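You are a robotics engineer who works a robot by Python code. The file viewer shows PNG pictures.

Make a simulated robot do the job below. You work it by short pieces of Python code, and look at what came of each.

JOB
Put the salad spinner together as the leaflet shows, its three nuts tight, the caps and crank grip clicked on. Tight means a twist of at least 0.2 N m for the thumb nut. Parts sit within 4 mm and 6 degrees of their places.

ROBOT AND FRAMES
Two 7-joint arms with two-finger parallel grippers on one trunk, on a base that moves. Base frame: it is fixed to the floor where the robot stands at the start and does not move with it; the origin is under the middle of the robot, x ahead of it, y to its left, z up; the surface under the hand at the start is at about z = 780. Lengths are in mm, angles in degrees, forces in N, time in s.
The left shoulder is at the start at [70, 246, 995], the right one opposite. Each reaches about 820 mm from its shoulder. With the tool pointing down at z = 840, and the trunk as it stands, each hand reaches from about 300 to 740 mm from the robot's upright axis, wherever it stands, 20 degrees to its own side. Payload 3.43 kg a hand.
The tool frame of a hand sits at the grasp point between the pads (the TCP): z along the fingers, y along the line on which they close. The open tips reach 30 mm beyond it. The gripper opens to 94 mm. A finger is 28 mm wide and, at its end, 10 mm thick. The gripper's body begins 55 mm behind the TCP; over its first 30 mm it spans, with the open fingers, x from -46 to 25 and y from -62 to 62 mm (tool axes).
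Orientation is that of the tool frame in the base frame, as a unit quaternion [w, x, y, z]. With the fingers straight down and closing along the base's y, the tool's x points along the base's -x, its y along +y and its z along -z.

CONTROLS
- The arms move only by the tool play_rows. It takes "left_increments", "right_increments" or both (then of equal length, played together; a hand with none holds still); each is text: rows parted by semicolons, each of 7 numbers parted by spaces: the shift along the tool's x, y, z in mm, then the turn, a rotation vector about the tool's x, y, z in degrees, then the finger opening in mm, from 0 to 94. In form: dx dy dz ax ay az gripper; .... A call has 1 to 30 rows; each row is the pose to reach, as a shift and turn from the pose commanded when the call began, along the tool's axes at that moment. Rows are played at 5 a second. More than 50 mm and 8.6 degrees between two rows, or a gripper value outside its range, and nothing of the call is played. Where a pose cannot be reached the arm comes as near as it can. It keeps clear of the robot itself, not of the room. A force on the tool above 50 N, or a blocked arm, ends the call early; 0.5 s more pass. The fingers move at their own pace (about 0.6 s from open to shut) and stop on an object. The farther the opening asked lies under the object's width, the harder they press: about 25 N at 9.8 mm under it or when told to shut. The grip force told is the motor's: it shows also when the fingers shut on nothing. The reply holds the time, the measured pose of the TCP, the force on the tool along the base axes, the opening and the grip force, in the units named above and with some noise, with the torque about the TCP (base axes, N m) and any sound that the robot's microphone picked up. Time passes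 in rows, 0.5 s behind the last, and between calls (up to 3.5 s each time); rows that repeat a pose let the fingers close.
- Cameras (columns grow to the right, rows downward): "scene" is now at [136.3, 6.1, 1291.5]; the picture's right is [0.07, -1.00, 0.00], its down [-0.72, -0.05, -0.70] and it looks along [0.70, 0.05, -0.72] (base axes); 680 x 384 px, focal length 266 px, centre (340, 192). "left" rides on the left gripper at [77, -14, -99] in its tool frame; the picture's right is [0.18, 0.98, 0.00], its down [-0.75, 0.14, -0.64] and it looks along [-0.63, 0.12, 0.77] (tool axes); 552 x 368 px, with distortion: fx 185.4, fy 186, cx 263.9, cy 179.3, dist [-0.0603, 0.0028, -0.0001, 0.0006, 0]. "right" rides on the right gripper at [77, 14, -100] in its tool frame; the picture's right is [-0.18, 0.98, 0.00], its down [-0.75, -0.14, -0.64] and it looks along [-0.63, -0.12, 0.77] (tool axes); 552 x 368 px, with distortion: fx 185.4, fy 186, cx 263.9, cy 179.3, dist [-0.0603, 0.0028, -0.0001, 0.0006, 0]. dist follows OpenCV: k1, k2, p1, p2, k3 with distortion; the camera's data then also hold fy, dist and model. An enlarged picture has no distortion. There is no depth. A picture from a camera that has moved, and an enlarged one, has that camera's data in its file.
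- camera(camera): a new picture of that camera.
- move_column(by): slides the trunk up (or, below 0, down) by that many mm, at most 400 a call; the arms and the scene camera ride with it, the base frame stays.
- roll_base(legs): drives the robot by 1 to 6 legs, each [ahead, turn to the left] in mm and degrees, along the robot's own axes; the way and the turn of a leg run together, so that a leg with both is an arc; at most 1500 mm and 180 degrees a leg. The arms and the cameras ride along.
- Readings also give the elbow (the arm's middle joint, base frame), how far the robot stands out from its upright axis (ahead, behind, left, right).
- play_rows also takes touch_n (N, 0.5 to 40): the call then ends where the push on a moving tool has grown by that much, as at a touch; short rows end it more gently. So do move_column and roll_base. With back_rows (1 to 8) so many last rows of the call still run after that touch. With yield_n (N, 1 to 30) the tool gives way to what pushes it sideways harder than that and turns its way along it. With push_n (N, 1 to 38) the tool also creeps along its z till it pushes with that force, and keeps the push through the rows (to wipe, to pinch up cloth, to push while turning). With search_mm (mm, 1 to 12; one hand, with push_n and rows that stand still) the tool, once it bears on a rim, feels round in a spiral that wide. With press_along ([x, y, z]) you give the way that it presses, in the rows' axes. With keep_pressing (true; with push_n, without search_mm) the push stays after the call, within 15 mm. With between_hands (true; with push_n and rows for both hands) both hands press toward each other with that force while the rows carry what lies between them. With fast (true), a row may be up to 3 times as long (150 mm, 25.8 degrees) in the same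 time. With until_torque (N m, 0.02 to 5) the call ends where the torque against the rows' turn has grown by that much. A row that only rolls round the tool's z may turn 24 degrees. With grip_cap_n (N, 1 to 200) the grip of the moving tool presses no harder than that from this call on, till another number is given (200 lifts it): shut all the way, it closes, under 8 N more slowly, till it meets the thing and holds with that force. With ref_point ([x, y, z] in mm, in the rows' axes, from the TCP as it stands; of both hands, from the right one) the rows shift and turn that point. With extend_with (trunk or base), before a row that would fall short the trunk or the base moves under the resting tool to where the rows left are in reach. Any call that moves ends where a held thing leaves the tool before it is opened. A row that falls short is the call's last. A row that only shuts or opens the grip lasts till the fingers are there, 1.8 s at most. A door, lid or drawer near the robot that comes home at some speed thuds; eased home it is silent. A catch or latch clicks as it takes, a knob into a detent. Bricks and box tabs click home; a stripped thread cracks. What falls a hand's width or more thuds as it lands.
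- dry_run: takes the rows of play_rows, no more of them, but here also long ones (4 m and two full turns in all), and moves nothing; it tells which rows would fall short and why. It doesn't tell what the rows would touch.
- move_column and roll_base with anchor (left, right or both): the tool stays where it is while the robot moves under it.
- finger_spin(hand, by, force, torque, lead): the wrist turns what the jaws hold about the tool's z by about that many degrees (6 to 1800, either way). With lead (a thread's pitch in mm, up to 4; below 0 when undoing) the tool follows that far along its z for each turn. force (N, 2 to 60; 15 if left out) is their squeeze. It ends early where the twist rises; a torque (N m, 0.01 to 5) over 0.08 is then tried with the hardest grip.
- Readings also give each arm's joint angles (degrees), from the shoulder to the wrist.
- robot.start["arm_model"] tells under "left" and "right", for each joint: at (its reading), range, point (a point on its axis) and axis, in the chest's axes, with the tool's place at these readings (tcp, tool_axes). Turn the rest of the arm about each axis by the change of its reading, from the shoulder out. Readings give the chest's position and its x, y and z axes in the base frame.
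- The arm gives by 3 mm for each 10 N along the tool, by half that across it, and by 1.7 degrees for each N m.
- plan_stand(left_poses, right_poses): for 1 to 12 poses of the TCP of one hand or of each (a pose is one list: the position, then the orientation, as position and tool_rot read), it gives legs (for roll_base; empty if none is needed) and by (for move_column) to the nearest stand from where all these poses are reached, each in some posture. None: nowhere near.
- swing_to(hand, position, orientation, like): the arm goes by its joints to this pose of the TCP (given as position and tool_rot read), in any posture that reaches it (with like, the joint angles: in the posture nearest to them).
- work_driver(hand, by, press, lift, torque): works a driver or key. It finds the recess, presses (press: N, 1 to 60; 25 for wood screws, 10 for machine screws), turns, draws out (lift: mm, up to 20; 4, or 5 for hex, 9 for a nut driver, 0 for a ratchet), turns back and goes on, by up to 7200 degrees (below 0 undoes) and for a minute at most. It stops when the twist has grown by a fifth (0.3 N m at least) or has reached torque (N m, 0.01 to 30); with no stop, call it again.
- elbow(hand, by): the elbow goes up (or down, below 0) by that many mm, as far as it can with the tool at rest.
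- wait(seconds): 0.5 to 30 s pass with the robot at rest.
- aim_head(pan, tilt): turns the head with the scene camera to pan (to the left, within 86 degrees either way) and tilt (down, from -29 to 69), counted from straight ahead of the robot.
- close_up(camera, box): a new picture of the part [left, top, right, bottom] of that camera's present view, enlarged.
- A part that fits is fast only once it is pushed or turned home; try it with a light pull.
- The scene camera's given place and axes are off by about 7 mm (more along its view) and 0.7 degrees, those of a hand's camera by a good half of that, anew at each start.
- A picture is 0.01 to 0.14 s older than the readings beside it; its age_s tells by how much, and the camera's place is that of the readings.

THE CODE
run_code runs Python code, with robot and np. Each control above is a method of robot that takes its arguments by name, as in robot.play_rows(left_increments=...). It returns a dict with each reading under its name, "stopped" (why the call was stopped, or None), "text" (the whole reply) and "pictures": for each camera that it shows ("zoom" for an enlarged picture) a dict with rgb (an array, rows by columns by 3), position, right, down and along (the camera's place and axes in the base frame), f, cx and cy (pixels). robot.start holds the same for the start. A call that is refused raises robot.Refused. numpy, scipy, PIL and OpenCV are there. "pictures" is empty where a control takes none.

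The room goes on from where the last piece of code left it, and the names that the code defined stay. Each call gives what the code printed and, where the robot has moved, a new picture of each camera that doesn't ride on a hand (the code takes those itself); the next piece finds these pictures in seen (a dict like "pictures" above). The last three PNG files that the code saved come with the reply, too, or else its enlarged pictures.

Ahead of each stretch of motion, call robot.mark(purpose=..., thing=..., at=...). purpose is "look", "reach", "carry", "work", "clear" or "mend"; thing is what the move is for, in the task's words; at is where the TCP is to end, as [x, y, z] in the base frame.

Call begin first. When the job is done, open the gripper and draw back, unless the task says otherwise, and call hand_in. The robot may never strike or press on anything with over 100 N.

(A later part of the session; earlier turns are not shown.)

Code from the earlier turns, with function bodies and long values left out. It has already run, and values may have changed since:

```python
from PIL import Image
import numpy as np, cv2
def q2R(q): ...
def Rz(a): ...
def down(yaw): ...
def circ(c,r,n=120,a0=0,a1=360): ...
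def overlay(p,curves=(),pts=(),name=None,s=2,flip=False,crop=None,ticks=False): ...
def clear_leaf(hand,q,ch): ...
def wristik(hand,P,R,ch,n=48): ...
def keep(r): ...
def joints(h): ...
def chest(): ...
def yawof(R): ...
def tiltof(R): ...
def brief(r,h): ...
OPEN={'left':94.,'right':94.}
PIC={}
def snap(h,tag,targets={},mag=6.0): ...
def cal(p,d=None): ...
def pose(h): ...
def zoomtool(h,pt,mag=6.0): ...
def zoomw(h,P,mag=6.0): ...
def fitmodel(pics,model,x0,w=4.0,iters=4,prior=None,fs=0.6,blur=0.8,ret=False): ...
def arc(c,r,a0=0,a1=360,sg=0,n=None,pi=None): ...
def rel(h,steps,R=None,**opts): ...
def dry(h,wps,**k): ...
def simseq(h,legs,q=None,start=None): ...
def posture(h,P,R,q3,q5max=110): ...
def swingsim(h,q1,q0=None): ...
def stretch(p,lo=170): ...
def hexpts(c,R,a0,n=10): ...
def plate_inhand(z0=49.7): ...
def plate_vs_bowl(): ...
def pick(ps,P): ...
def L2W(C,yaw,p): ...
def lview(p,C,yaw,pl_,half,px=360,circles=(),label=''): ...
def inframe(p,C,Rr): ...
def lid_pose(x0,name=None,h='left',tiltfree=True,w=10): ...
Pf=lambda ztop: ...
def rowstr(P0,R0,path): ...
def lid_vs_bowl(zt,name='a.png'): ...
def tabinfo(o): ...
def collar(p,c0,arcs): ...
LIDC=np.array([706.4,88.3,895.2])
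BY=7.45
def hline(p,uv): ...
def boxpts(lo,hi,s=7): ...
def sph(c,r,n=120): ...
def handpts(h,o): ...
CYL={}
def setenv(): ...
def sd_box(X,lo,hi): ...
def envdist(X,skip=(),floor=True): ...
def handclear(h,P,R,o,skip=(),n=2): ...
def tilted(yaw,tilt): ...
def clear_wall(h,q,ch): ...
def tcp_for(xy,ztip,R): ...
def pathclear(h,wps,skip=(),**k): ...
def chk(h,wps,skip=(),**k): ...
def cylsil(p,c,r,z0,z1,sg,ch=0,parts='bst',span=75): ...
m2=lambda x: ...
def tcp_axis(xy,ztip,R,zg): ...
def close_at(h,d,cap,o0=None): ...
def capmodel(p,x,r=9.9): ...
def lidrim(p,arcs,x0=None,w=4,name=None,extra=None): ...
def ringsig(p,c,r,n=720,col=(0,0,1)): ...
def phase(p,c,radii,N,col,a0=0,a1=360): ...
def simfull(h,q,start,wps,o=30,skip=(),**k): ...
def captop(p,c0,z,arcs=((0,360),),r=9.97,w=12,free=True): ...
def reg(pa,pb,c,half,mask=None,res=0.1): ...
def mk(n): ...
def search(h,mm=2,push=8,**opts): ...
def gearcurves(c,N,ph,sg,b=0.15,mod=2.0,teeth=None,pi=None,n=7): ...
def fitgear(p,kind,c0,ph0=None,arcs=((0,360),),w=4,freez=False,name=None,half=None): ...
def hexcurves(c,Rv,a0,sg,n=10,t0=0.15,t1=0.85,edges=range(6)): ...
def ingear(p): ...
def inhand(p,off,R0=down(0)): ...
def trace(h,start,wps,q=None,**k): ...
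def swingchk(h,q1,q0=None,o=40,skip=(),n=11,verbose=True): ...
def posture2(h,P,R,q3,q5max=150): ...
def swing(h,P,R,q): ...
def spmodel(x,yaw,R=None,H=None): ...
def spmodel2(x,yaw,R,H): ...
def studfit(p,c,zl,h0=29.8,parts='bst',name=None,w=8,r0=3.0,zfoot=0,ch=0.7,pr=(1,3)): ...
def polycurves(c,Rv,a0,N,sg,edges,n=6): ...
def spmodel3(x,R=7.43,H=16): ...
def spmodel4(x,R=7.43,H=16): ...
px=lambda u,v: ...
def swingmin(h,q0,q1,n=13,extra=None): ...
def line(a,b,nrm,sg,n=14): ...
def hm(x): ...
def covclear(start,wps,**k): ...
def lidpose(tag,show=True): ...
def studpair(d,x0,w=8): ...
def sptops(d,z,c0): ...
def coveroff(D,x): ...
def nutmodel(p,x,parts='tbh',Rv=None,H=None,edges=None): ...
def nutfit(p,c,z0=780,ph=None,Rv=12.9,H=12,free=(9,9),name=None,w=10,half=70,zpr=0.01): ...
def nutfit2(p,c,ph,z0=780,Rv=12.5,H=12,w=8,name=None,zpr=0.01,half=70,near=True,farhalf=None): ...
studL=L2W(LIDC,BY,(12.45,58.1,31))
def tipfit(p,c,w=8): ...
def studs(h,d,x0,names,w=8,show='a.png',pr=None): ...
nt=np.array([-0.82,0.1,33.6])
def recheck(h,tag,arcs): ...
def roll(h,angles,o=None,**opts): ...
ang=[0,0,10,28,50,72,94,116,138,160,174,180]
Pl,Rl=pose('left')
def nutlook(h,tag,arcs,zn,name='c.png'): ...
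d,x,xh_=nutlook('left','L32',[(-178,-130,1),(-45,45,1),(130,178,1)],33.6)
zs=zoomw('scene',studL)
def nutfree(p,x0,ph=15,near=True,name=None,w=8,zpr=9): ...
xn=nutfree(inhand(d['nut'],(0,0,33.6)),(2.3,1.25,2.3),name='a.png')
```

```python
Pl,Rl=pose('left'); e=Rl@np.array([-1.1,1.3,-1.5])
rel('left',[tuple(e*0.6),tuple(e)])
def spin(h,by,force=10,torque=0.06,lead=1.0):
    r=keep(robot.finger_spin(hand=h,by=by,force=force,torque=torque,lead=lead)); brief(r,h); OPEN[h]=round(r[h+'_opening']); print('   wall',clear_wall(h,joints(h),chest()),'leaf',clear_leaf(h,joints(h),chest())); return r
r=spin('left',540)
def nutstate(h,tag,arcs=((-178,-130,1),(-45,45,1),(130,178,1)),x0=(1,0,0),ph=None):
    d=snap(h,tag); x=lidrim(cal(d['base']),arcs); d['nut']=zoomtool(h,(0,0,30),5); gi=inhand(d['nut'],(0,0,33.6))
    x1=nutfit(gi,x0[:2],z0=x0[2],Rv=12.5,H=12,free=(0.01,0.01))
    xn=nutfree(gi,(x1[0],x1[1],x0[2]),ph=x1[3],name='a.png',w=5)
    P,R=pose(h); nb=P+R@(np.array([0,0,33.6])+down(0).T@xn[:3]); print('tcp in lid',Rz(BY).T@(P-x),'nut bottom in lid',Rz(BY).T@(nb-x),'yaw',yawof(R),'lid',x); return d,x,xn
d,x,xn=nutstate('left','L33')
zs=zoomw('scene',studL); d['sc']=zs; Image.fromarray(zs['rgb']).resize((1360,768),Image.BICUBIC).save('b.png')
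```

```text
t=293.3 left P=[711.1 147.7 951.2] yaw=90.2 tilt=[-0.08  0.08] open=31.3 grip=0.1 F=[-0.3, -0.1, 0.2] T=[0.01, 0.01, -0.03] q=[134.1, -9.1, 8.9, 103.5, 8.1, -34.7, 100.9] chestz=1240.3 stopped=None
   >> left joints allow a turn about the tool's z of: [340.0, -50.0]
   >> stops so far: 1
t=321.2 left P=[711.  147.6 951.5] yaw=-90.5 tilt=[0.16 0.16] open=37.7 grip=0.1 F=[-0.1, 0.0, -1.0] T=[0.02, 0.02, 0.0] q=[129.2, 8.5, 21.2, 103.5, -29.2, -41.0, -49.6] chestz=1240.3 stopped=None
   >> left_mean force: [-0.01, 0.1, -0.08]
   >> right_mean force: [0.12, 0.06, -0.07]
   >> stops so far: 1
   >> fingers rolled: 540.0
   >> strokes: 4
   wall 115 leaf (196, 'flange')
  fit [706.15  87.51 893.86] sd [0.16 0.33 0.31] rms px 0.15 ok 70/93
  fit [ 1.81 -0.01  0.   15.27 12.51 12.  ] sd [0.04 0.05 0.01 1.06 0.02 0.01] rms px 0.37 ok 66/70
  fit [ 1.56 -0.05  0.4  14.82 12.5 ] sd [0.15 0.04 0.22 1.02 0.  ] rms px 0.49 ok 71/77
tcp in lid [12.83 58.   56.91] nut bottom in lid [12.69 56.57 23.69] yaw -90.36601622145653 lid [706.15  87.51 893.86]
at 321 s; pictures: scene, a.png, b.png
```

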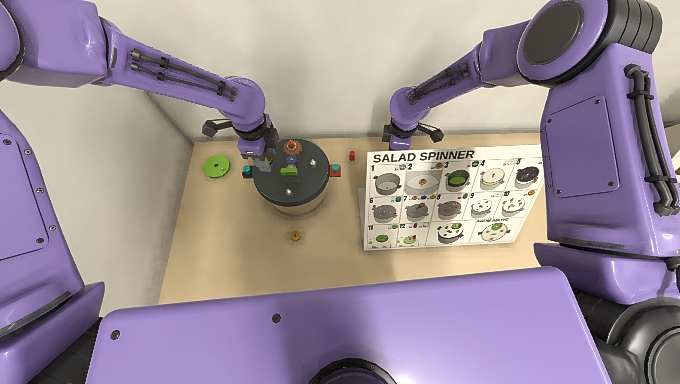

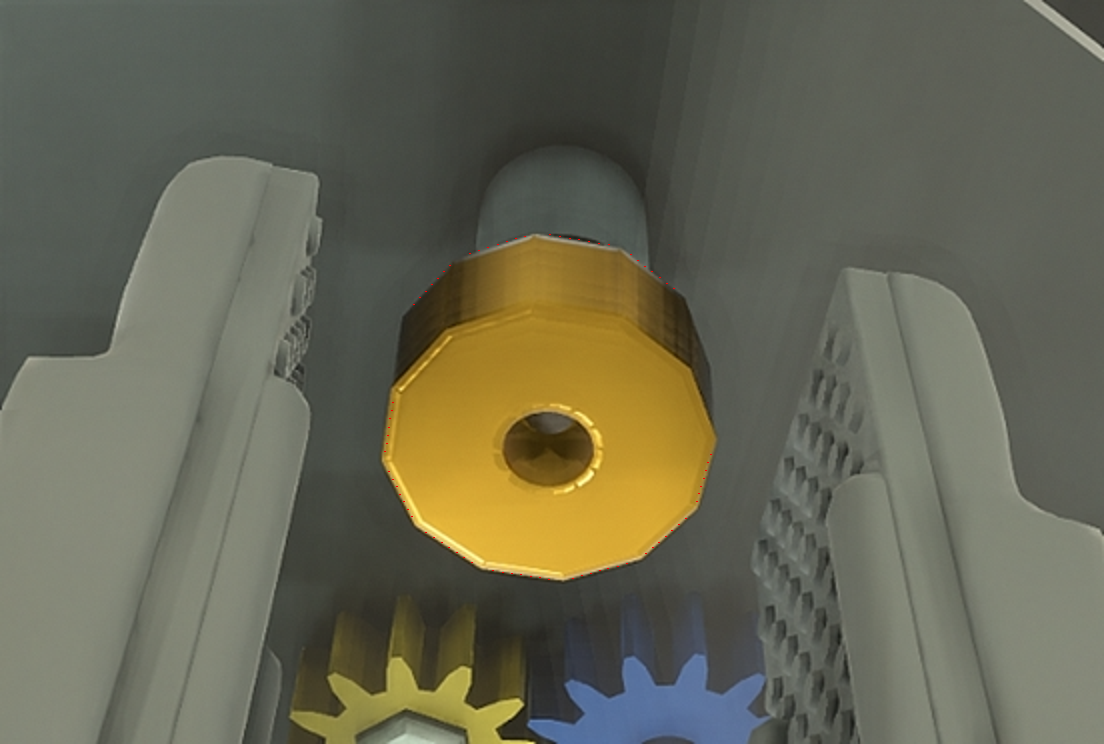

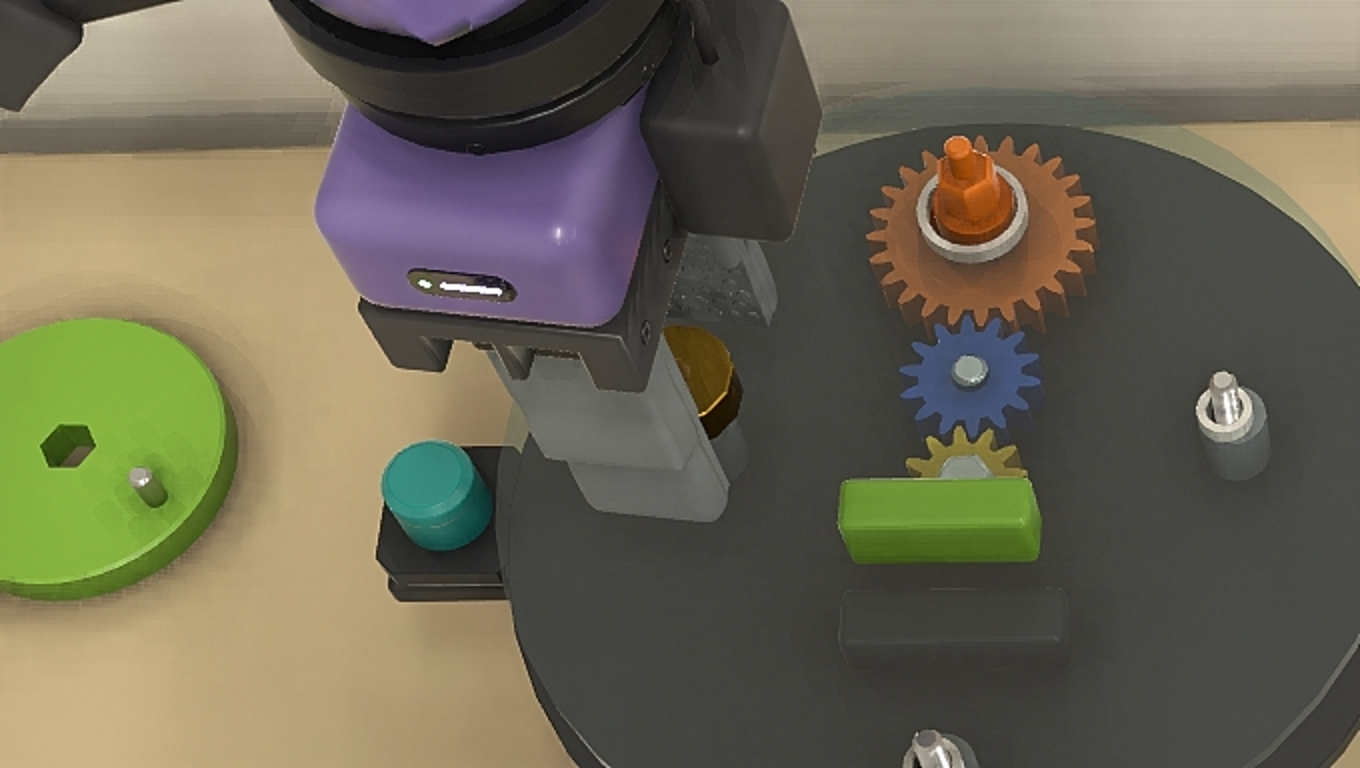

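```python
r=spin('left',1440)
d,x,xn=nutstate('left','L34')
zs=zoomw('scene',studL); d['sc']=zs; Image.fromarray(zs['rgb']).resize((1360,768),Image.BICUBIC).save('b.png')
Image.fromarray(d['base']['rgb']).resize((1104,736),Image.BICUBIC).save('c.png')
```

```text
t=374.5 left P=[710.6 145.8 949.5] yaw=-68.1 tilt=[-0.54 -0.19] open=37.7 grip=0.1 F=[-0.3, -1.4, 0.4] T=[0.02, 0.04, 0.0] q=[131.8, -1.6, 14.0, 102.6, -8.3, -36.8, -44.3] chestz=1240.3 stopped=the twist at the wrist rose to the torque asked for
   >> left_mean force: [-0.3, -0.17, 0.24]
   >> right_mean force: [-0.02, 0.31, -0.11]
   >> stops so far: 1
   >> fingers rolled: 747.0
   >> strokes: 7
   >> stopped: the twist at the wrist rose to the torque asked for
   wall 112 leaf (187, 'body')
  fit [707.89  87.37 894.23] sd [0.17 0.28 0.3 ] rms px 0.16 ok 77/93
  fit [ 0.92 -0.07 -0.   14.77 12.5  12.  ] sd [0.04 0.04 0.01 1.06 0.01 0.01] rms px 0.42 ok 66/70
  fit [ 1.03 -0.05 -0.15 15.04 12.5 ] sd [0.16 0.05 0.22 1.09 0.  ] rms px 0.44 ok 66/77
tcp in lid [12.84 57.75 55.23] nut bottom in lid [12.67 56.73 21.47] yaw -68.07832265092595 lid [707.89  87.37 894.23]
at 375 s; pictures: scene, a.png, b.png, c.png
```

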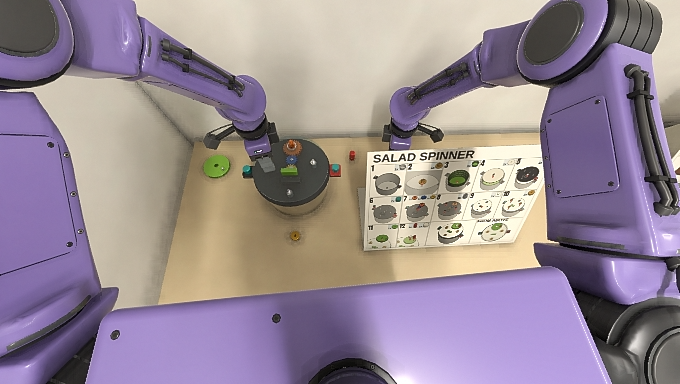

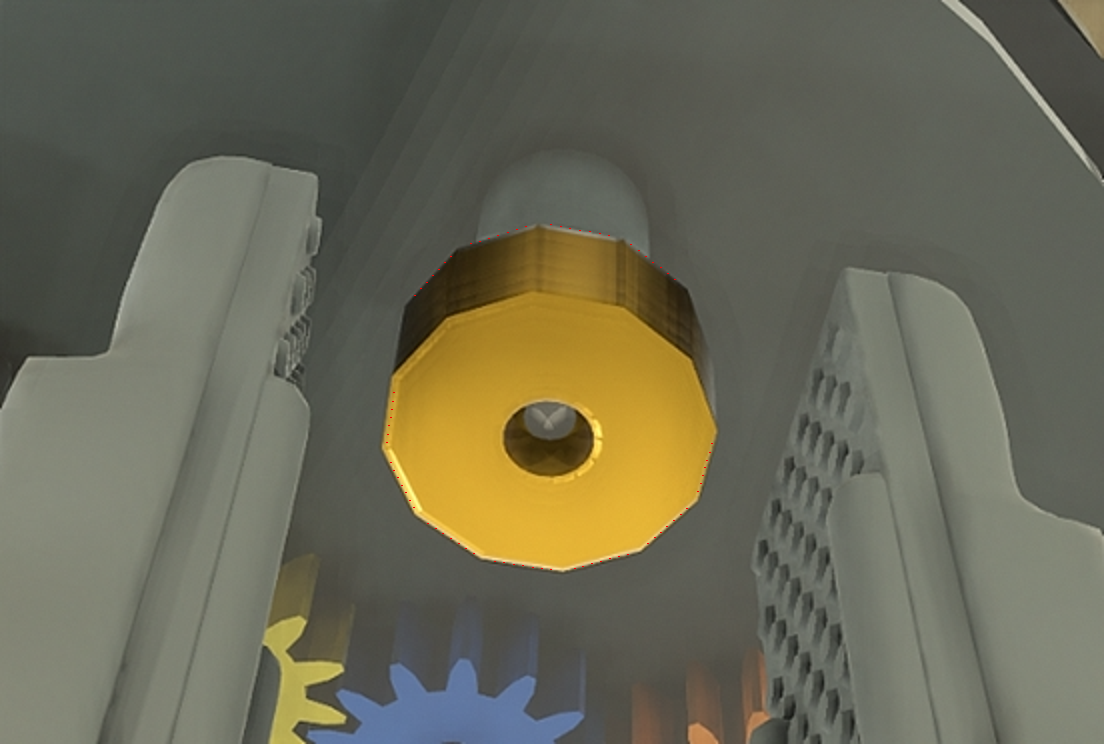

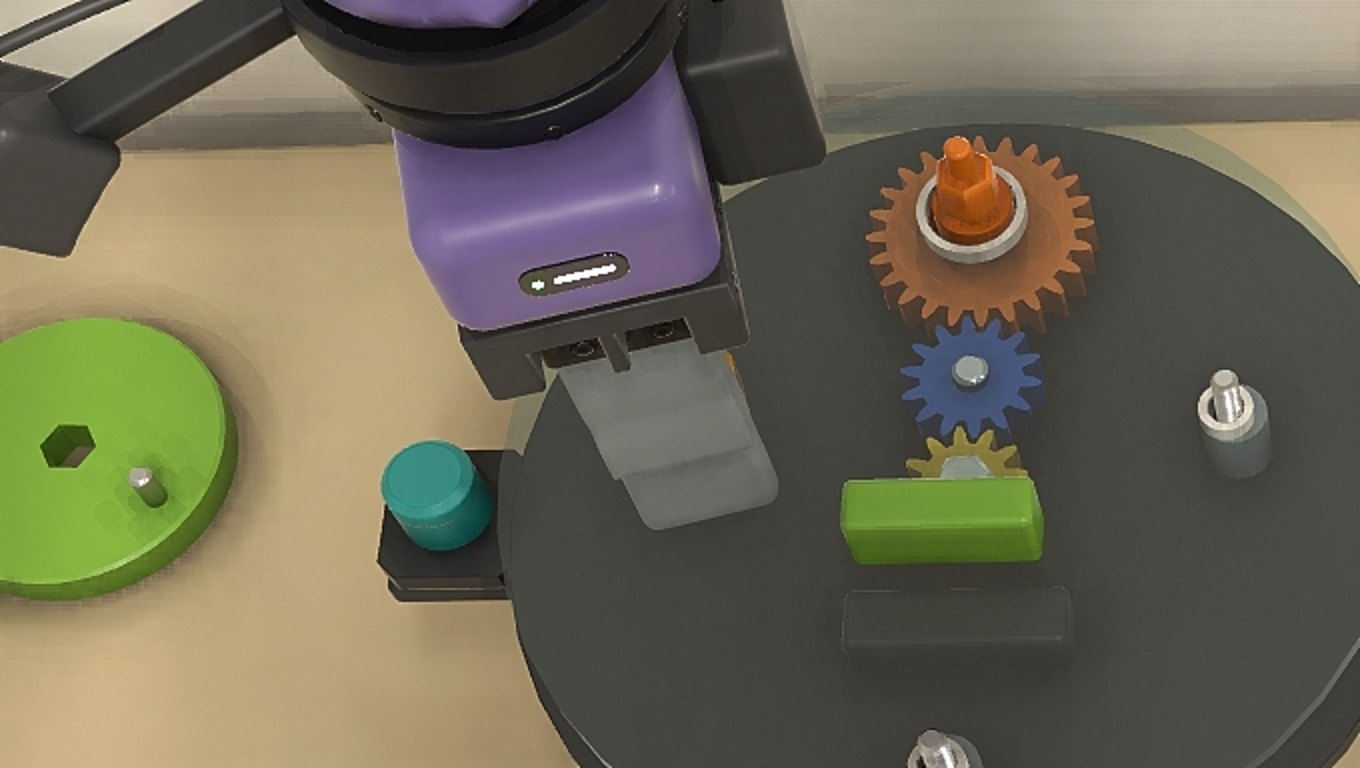

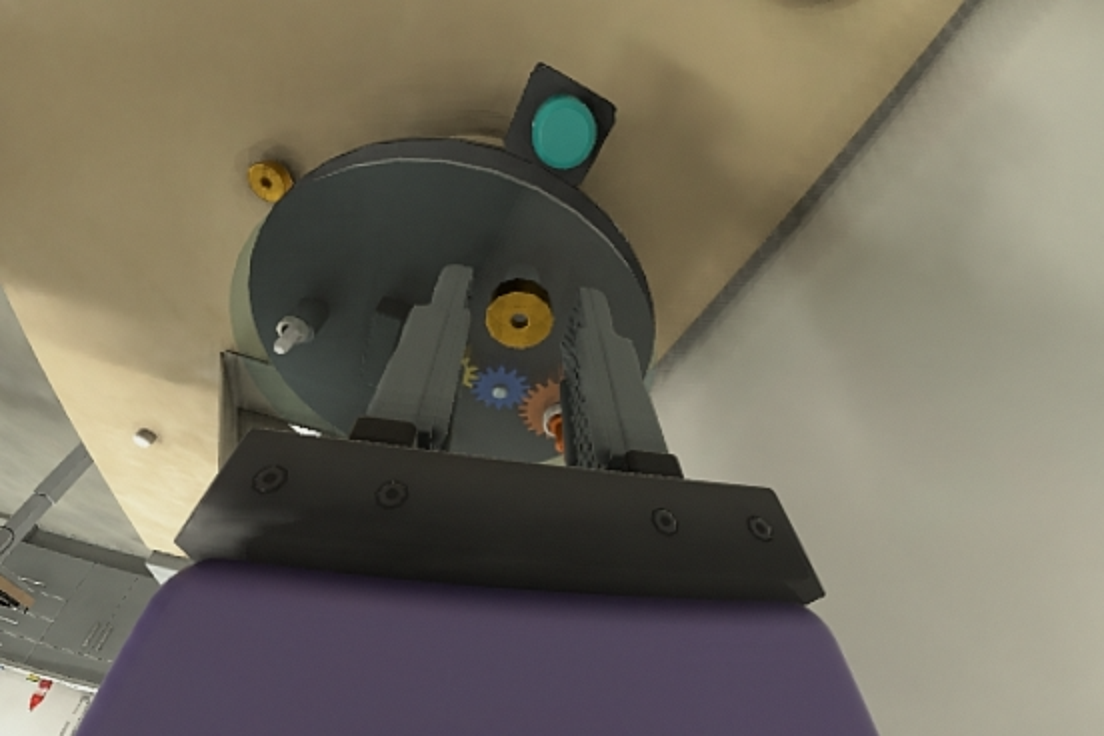

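```python
r=robot.camera(camera='scene'); Image.fromarray(r['pictures']['scene']['rgb']).resize((1360,768),Image.LANCZOS).save('a.png')
print(r['text'])
r=robot.camera(camera='left'); Image.fromarray(r['pictures']['left']['rgb']).resize((1104,736),Image.LANCZOS).save('b.png')
r=robot.camera(camera='right'); Image.fromarray(r['pictures']['right']['rgb']).resize((1104,736),Image.LANCZOS).save('c.png')
```

```text
taken
at 375 s; pictures: a.png, b.png, c.png
```

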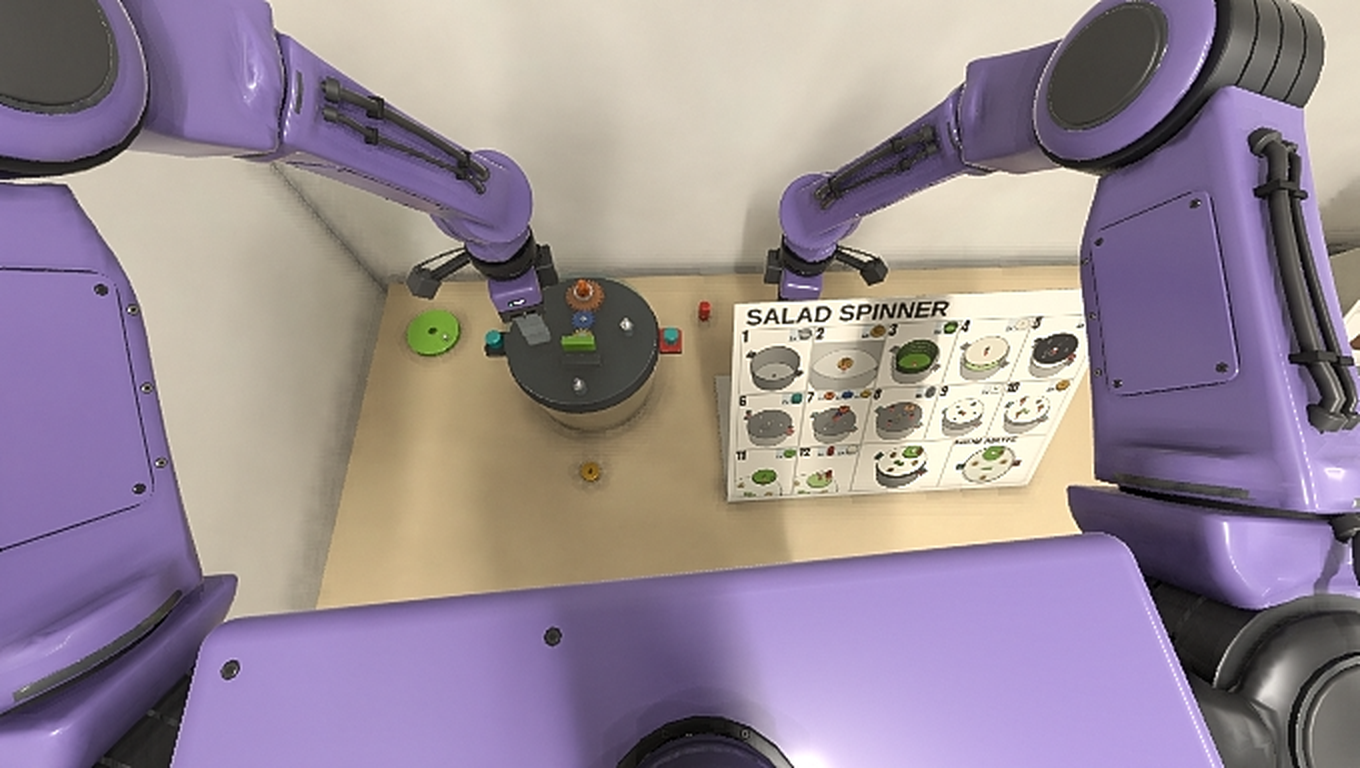

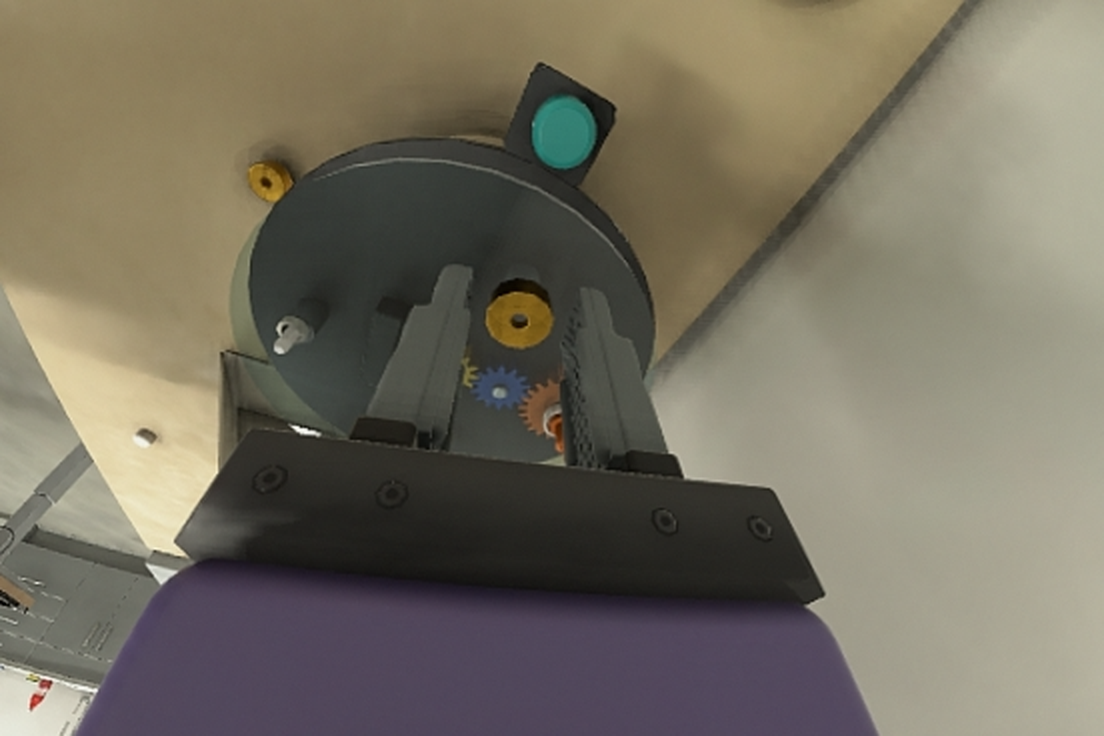

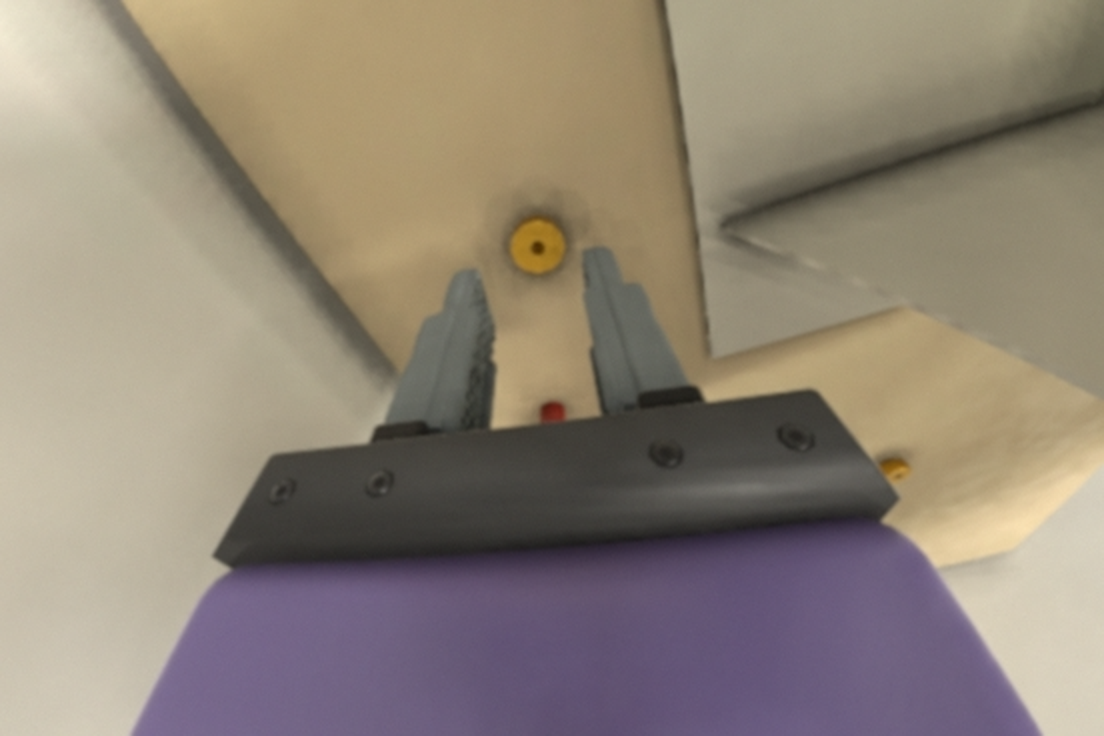

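```python
h='left'
P,R=pose(h); print(P,yawof(R),OPEN)
robot.mark(purpose='work',thing='thumb nut (tighten)',at=[float(v) for v in P])
ang=[0,0,0,0,0,0]+[1.0]+list(np.arange(3,47,2.0))
r=roll(h,ang,o=0,push_n=14,until_torque=0.3,grip_cap_n=40)
print(r['text'])
```

```text
[713.13 146.3  949.46] -68.07832265092595 {'left': 38, 'right': 36.0}
t=385.6 left P=[711.4 145.6 946.4] yaw=-111.6 tilt=[-0.16  0.03] open=23.9 grip=25.3 F=[-1.1, 0.2, 1.8] T=[0.01, -0.05, -0.1] q=[128.9, 6.4, 19.8, 102.7, -25.7, -39.6, -74.1] chestz=1239.4 stopped=stopped in row 29 (left hand): the torque grew by the amount asked; the commanded pose is now the measured one
   >> left joints allow a turn about the tool's z of: [130.0, -130.0]
   >> stops so far: 1
   >> stopped in row 29 (left hand): the torque grew by the amount asked; the commanded pose is now the measured one
time_s: 385.6
left_position: [711.4, 145.6, 946.4]
left_tool_rot: [-0.001, 0.827, 0.562, -0.001]
left_ft_force: [-1.1, 0.2, 1.8]
left_torque: [0.01, -0.05, -0.1]
left_opening: 23.9
left_grasp_force: 25.3
left_joint angles: [128.9, 6.4, 19.8, 102.7, -25.7, -39.6, -74.1]
left_elbow: [519.2, 226.7, 1398.3]
right_position: [819.7, -189.6, 860.7]
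right_tool_rot: [0.001, -0.697, 0.718, 0.001]
right_ft_force: [-0.7, 0.7, -0.9]
right_torque: [0.0, 0.02, -0.01]
right_opening: 36.4
right_grasp_force: 0.1
right_joint angles: [112.8, 7.6, 14.9, 87.4, -24.7, -35.7, -38.6]
right_elbow: [663.9, -303.0, 1324.2]
left joints allow a turn about the tool's z of: [130.0, -130.0]
trunk travel left (down, up): [-820.0, 20.0]
robot x, y, heading: [268.7, -100.0, 11.5]
stands out: [582.0, 272.0, 329.0, 338.0]
chest position: [267.5, -100.0, 1239.4]
chest axes: [[0.9797, 0.2007, 0.0004], [-0.2007, 0.9797, 0.0], [-0.0004, -0.0001, 1.0]]
head pan, tilt: [-5.0, 66.0]
stops so far: 1
stopped in row 29 (left hand): the torque grew by the amount asked; the commanded pose is now the measured one
at 386 s; pictures: scene
```

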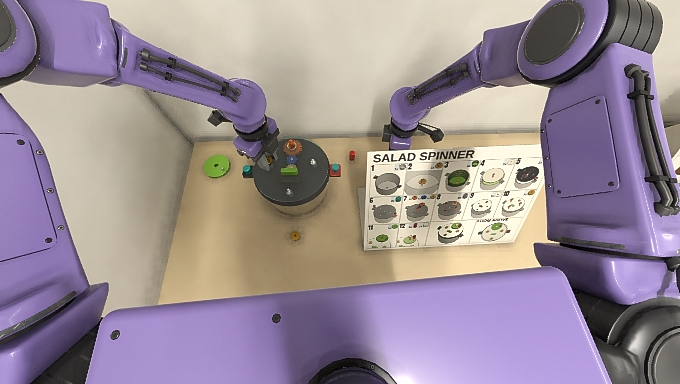

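```python
d,x,xn=nutstate('left','Lt1',x0=(1,0,3))
d['capL']=zoomw('left',L2W(LIDC,BY,(0,116,16)),4)
print(captop(cal(d['capL']),L2W(LIDC,BY,(0,116,16))[:2],911))
print(CYL['capL'])
Image.fromarray(d['base']['rgb']).resize((1104,736),Image.LANCZOS).save('b.png')
Image.fromarray(d['nut']['rgb']).resize((1104,736),Image.LANCZOS).save('c.png')
```

```text
fit [706.82  88.44 894.19] sd [0.15 0.31 0.27] rms px 0.20 ok 80/93
  fit [ 1.17  0.12  3.   -1.41 12.5  12.  ] sd [0.04 0.06 0.01 1.16 0.01 0.01] rms px 0.24 ok 48/56
  fit [ 0.99  0.17  3.25 -1.51 12.5 ] sd [0.16 0.06 0.23 1.09 0.  ] rms px 0.46 ok 62/77
tcp in lid [12.24 57.09 51.37] nut bottom in lid [11.8  56.19 21.03] yaw -111.73044680726761 lid [706.82  88.44 894.19]
  fit [692.62 203.62   9.75] sd [0.03 0.03 0.02] rms px 0.25 ok 89/90
[692.62 203.62   9.75]
(np.float64(691.3593305226763), np.float64(203.3207731745614), 10, 895, 911)
at 386 s; pictures: a.png, b.png, c.png
```

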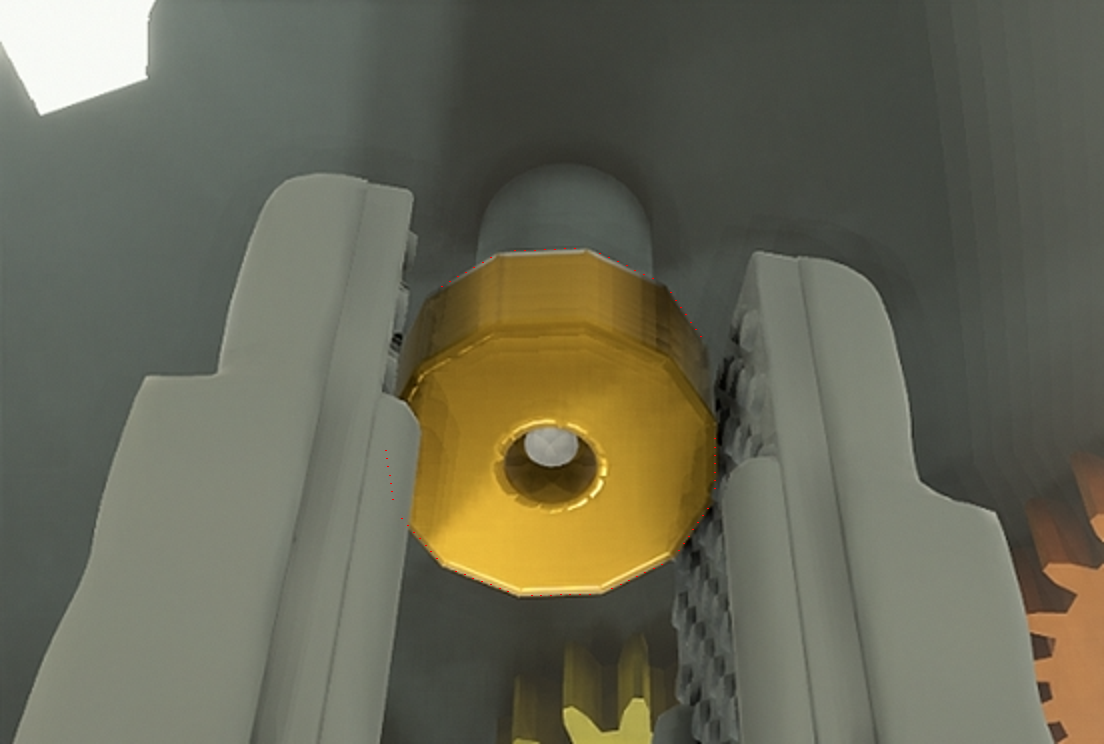

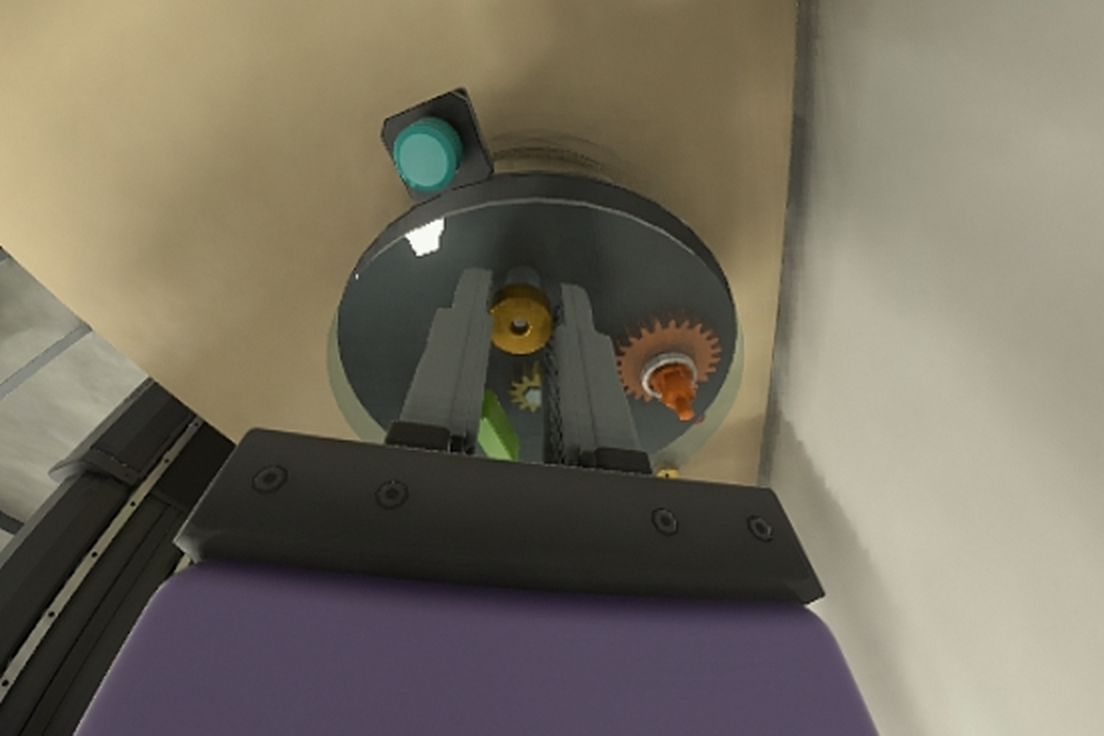

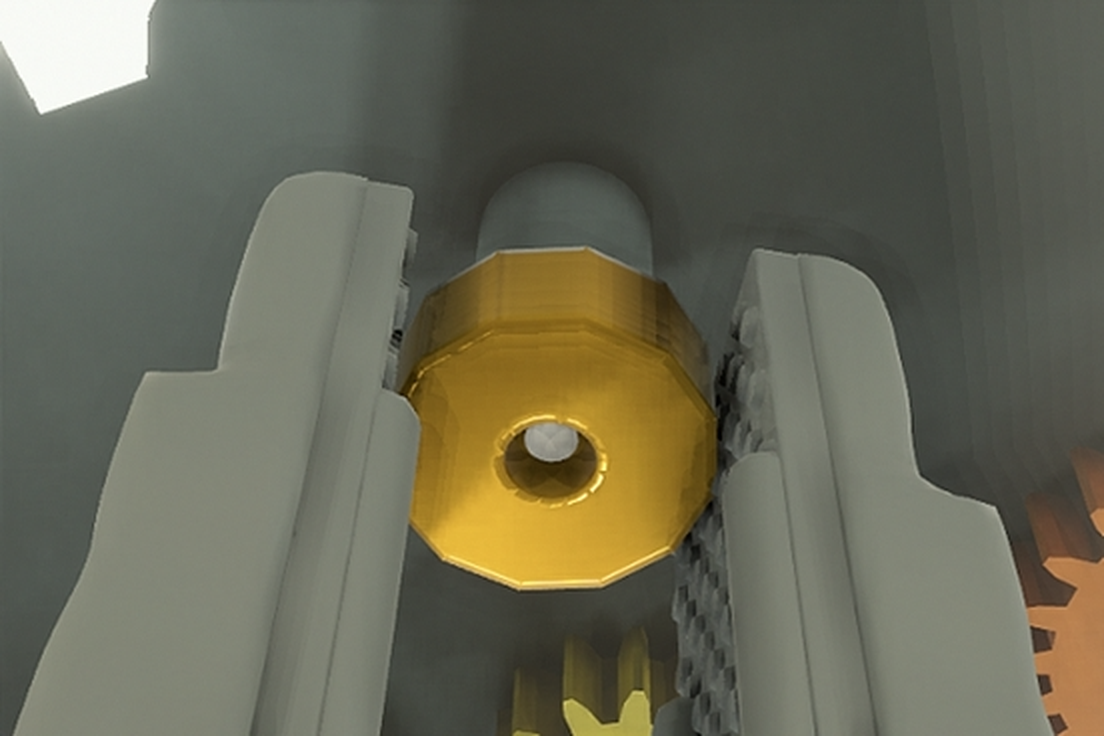

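```python
print(list(PIC.keys())[-12:])
for t in list(PIC.keys())[-5:]:
    d=PIC[t]
    if 'nut' in d and d['base']['cam']=='left':
        st=d['base']['st']; print(t,st['left_position'],yawof(q2R(st['left_tool_rot'])),st['left_opening'],st['left_grasp_force'],st['left_torque'],st['left_ft_force'])
        gi=inhand(d['nut'],(0,0,33.6))
        x1=nutfit(gi,(1,0),z0=3 if t=='Lt1' else 0,Rv=12.5,H=12,free=(0.01,0.01)); print('   in hand',x1,'world phase',(x1[3]+yawof(q2R(st['left_tool_rot'])))%30)
```

```text
['R36', 'R37', 'S17', 'L27', 'L28', 'L29', 'L30', 'L31', 'L32', 'L33', 'L34', 'Lt1']
L31 [711.7, 145.6, 952.5] -90.16231055593668 23.5 11.7 [-0.02, 0.03, 0.04] [-1.3, -2.3, 1.3]
  fit [ 0.96  0.13  0.   15.64 12.5  12.  ] sd [0.04 0.06 0.01 1.19 0.01 0.01] rms px 0.40 ok 50/56
   in hand [ 0.96  0.13  0.   15.64 12.5  12.  ] world phase 15.48241926447588
L32 [712.5, 147.0, 949.6] 90.48607133566703 31.3 0.0 [-0.02, -0.01, -0.02] [-0.2, -0.1, 0.3]
  fit [ 4.05  1.67  0.   14.96 12.72 12.  ] sd [0.04 0.06 0.01 1.2  0.03 0.01] rms px 0.39 ok 55/56
   in hand [ 4.05  1.67  0.   14.96 12.72 12.  ] world phase 15.448772775703702
L33 [711.0, 147.6, 951.5] -90.48601208085692 37.7 0.1 [0.02, 0.02, 0.0] [-0.1, 0.0, -1.0]
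  fit [ 1.81 -0.01  0.   15.27 12.51 12.  ] sd [0.04 0.05 0.01 1.06 0.02 0.01] rms px 0.37 ok 66/70
   in hand [ 1.81 -0.01  0.   15.27 12.51 12.  ] world phase 14.780766915597468
L34 [710.6, 145.8, 949.5] -68.07919028479003 37.7 0.1 [0.02, 0.04, 0.0] [-0.3, -1.4, 0.4]
  fit [ 0.92 -0.07 -0.   14.77 12.5  12.  ] sd [0.04 0.04 0.01 1.06 0.01 0.01] rms px 0.42 ok 66/70
   in hand [ 0.92 -0.07 -0.   14.77 12.5  12.  ] world phase 6.691923205478616
Lt1 [711.4, 145.6, 946.4] -111.60267057656746 23.9 25.3 [0.01, -0.05, -0.1] [-1.1, 0.2, 1.8]
  fit [ 1.17  0.12  3.   -1.41 12.5  12.  ] sd [0.04 0.06 0.01 1.16 0.01 0.01] rms px 0.24 ok 48/56
   in hand [ 1.17  0.12  3.   -1.41 12.5  12.  ] world phase 6.990781217572888
at 386 s; pictures: none, as the robot has not moved
```

```python
h='left'
robot.mark(purpose='work',thing='thumb nut (tighten)',at=[711.4,145.8,949.4])
rel(h,[(0,0,0,0,31),(0,0,1,0,31),(0,0,3,13.6,31),(0,0,3,13.6,31)])
d,x,xn=nutstate('left','Lt2',x0=(1,0,0))
```

```text
Traceback (most recent call last):
  File "code230", line 3, in <module>
    rel(h,[(0,0,0,0,31),(0,0,1,0,31),(0,0,3,13.6,31),(0,0,3,13.6,31)])
    ~~~^^^^^^^^^^^^^^^^^^^^^^^^^^^^^^^^^^^^^^^^^^^^^^^^^^^^^^^^^^^^^^^
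  File "code45", line 9, in rel
    r=keep(robot.play_rows(**{h+'_increments':'; '.join(rows)},**opts)); OPEN[h]=o; brief(r,h); return r
           ~~~~~~~~~~~~~~~^^^^^^^^^^^^^^^^^^^^^^^^^^^^^^^^^^^^^^^^^^^^
Refused: row 3 steps farther than a row can; nothing moved
at 386 s; pictures: scene
```

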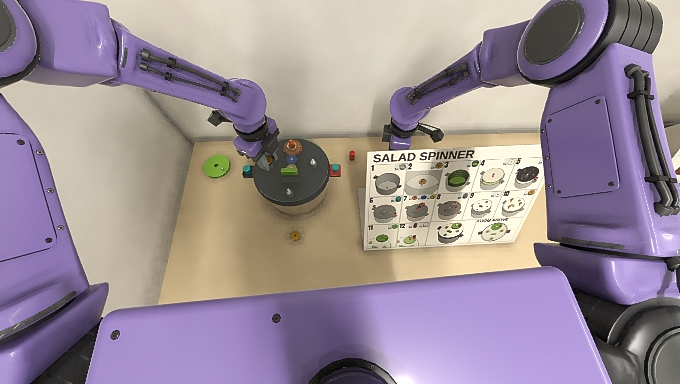

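```python
rel(h,[(0,0,0,0,31),(0,0,1.5,6,31),(0,0,3,13.6,31)])
d,x,xn=nutstate('left','Lt2',x0=(1,0,0))
```

```text
t=386.7 left P=[713.  145.7 948. ] yaw=-97.7 tilt=[ 0.08 -0.09] open=30.8 grip=0.1 F=[-0.1, -0.5, 0.7] T=[-0.02, 0.0, 0.0] q=[130.2, 3.9, 17.9, 102.8, -20.5, -38.2, -64.4] chestz=1239.6 stopped=None
   >> left joints allow a turn about the tool's z of: [140.0, -120.0]
   >> stops so far: 1
  fit [706.56  87.   893.92] sd [0.15 0.31 0.27] rms px 0.23 ok 84/93
  fit [ 1.3  -0.6   0.   14.75 12.51 12.  ] sd [0.04 0.06 0.01 1.23 0.02 0.01] rms px 0.51 ok 55/56
  fit [ 0.83 -0.56  0.66 14.19 12.5 ] sd [0.14 0.04 0.2  0.97 0.  ] rms px 0.42 ok 75/77
tcp in lid [13.   57.18 53.99] nut bottom in lid [12.23 56.44 21.06] yaw -97.75745289640118 lid [706.56  87.   893.92]
at 387 s; pictures: scene, a.png
```

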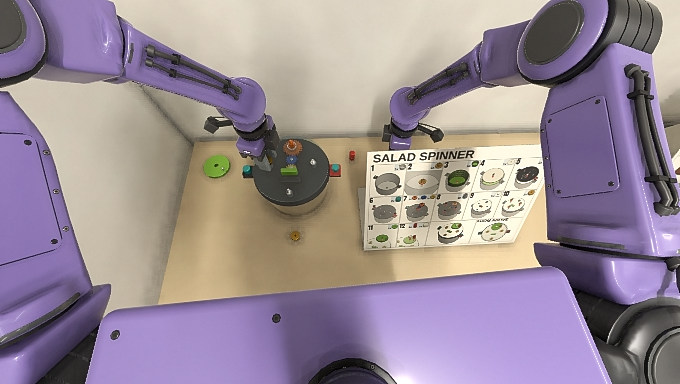

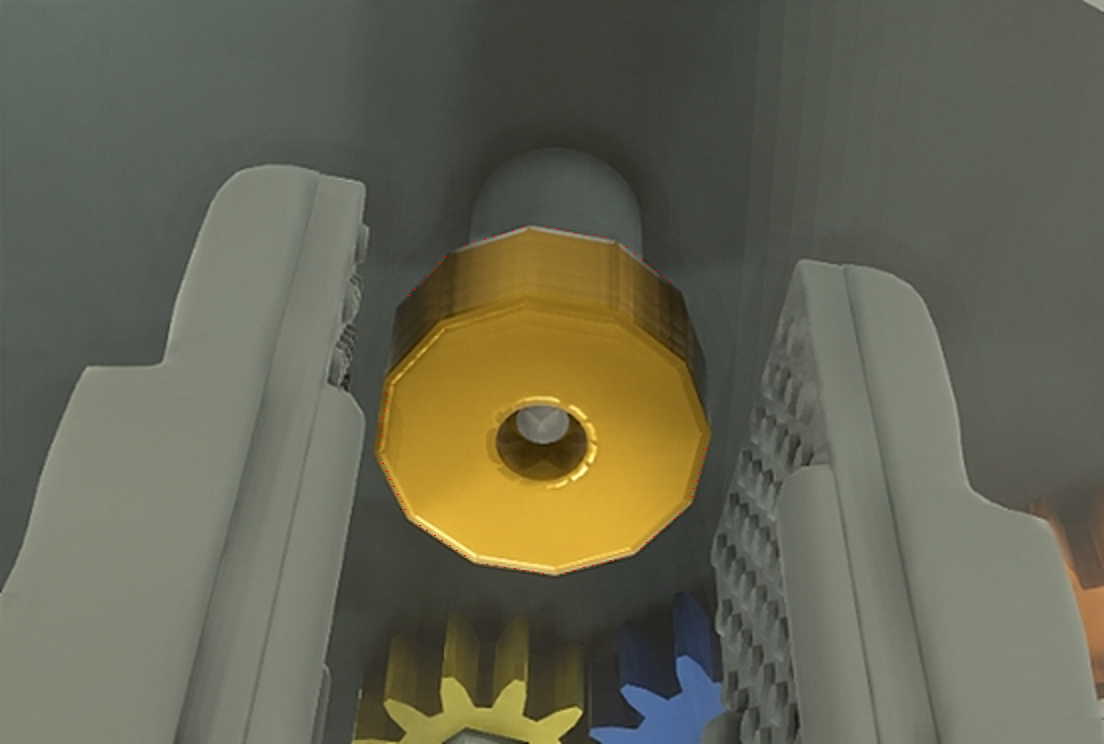

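```python
def twist(h,angles,dy=0,dx=0,o=0,**opts):
    rows='; '.join(f'{dx:.2f} {dy:.2f} 0 0 0 {a:.1f} {o}' for a in angles)
    r=keep(robot.play_rows(**{h+'_increments':rows},**opts)); OPEN[h]=o; brief(r,h); return r
r=twist('left',[0,0,0,0,1,2,3,4,5,6,7,8,9,10,11,12,12,12],dy=-0.6,until_torque=0.3,grip_cap_n=200)
d,x,xn=nutstate('left','Lt3',x0=(1,0,0.6))
d['capL']=zoomw('left',L2W(LIDC,BY,(0,116,16)),4)
c=captop(cal(d['capL']),L2W(LIDC,BY,(0,116,16))[:2],x[2]+16.5); print('cap dir',np.degrees(np.arctan2(c[1]-x[1],c[0]-x[0]))-90, 'nut world phase',(xn[3]+yawof(pose('left')[1]))%30)
```

```text
t=390.1 left P=[711.6 146.4 948.6] yaw=-101.4 tilt=[-0.09 -0.07] open=23.3 grip=25.4 F=[-0.4, 0.2, 0.1] T=[-0.03, 0.01, -0.16] q=[129.9, 4.7, 18.4, 102.8, -21.9, -38.7, -67.1] chestz=1239.6 stopped=stopped in row 10 (left hand): the torque grew by the amount asked; the commanded pose is now the measured one
   >> left joints allow a turn about the tool's z of: [140.0, -120.0]
   >> stops so far: 1
   >> stopped in row 10 (left hand): the torque grew by the amount asked; the commanded pose is now the measured one
  fit [706.33  87.97 894.29] sd [0.15 0.29 0.26] rms px 0.16 ok 86/93
  fit [ 2.11  0.17  0.6  18.06 12.5  12.  ] sd [0.04 0.06 0.01 1.29 0.01 0.01] rms px 0.46 ok 52/56
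  fit [ 1.81  0.18  1.01 17.84 12.5 ] sd [0.15 0.05 0.22 1.05 0.  ] rms px 0.36 ok 62/77
tcp in lid [13.22 57.99 53.44] nut bottom in lid [12.72 56.14 20.85] yaw -101.66926237321466 lid [706.33  87.97 894.29]
  fit [692.2  202.78  10.49] sd [0.05 0.05 0.04] rms px 0.53 ok 55/90
cap dir 7.015307953357166 nut world phase 6.175449894951839
at 390 s; pictures: scene, a.png
```

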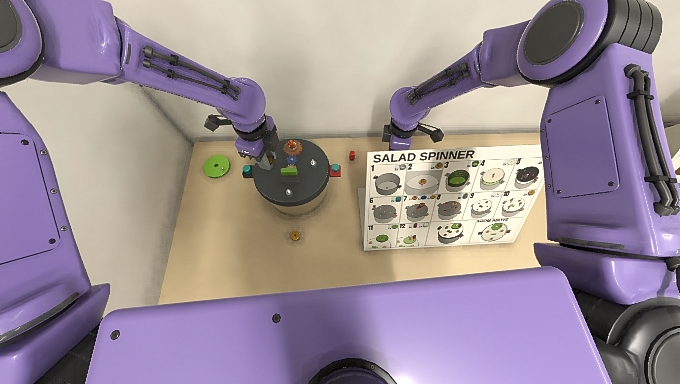

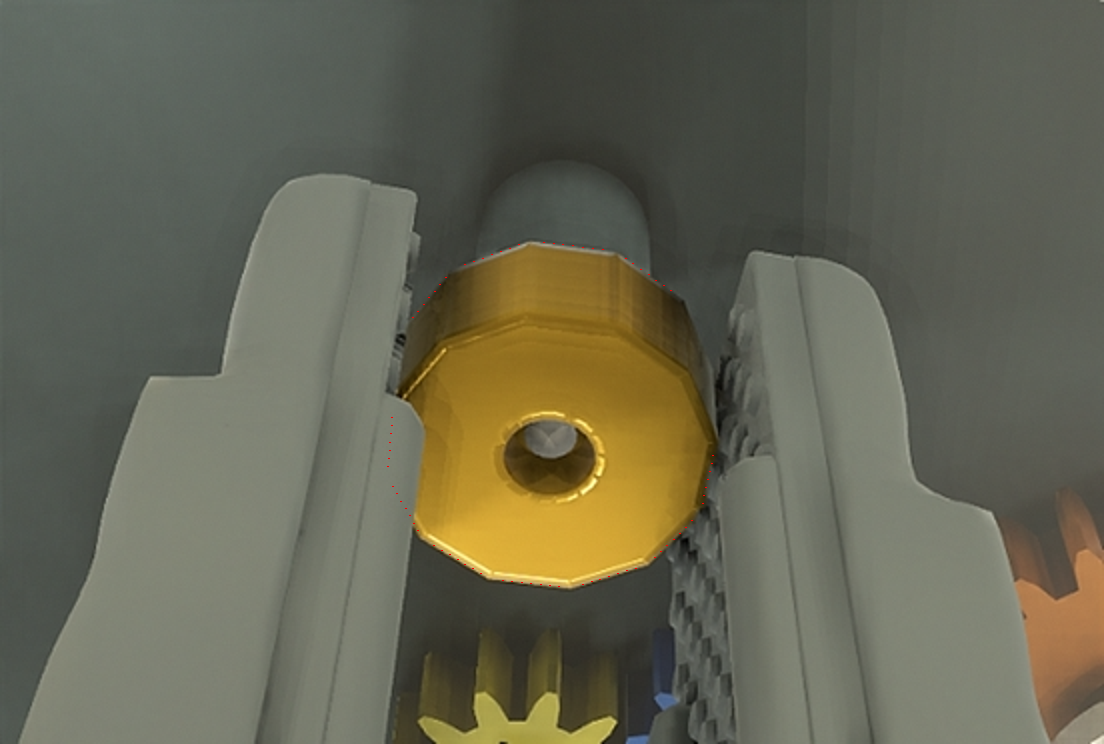

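```python
CYL['nutL']=(studL[0],studL[1],12.5,915,927.5)
nC=np.array([559.5,68.3])
for yaw in np.arange(2.65-120,125,30):
    R=down(yaw); P=np.array([*nC,813.3])
    print(round(yaw),handclear('left',P,R,32,('nutC',),n=2), len(wristik('left',P,R,chest())))
```

```text
-117 ([(-9.2, 'bowl'), (1.1, 'cover')], [(15.2, 'bowl'), (45.3, 'spN')]) 41
-87 ([(-6.9, 'bowl'), (1.1, 'cover')], [(16.9, 'bowl'), (46.6, 'spN')]) 40
-57 ([(-9.5, 'bowl'), (1.1, 'cover')], [(14.4, 'bowl'), (44.4, 'spN')]) 37
-27 ([(-6.6, 'bowl'), (0.6, 'cover')], [(20.4, 'bowl'), (48.2, 'cover')]) 37
3 ([(-4.2, 'bowl'), (0.6, 'cover')], [(33.9, 'bowl'), (55.2, 'cover')]) 42
33 ([(-7.9, 'bowl'), (0.6, 'cover')], [(24.7, 'bowl'), (50.1, 'cover')]) 42
63 ([(-8.5, 'bowl'), (1.1, 'cover')], [(15.2, 'bowl'), (45.3, 'spN')]) 39
93 ([(-6.9, 'bowl'), (1.1, 'cover')], [(16.9, 'bowl'), (46.6, 'spN')]) 36
123 ([(-9.9, 'bowl'), (1.1, 'cover')], [(14.4, 'bowl'), (44.4, 'spN')]) 42
at 390 s; pictures: none, as the robot has not moved
```

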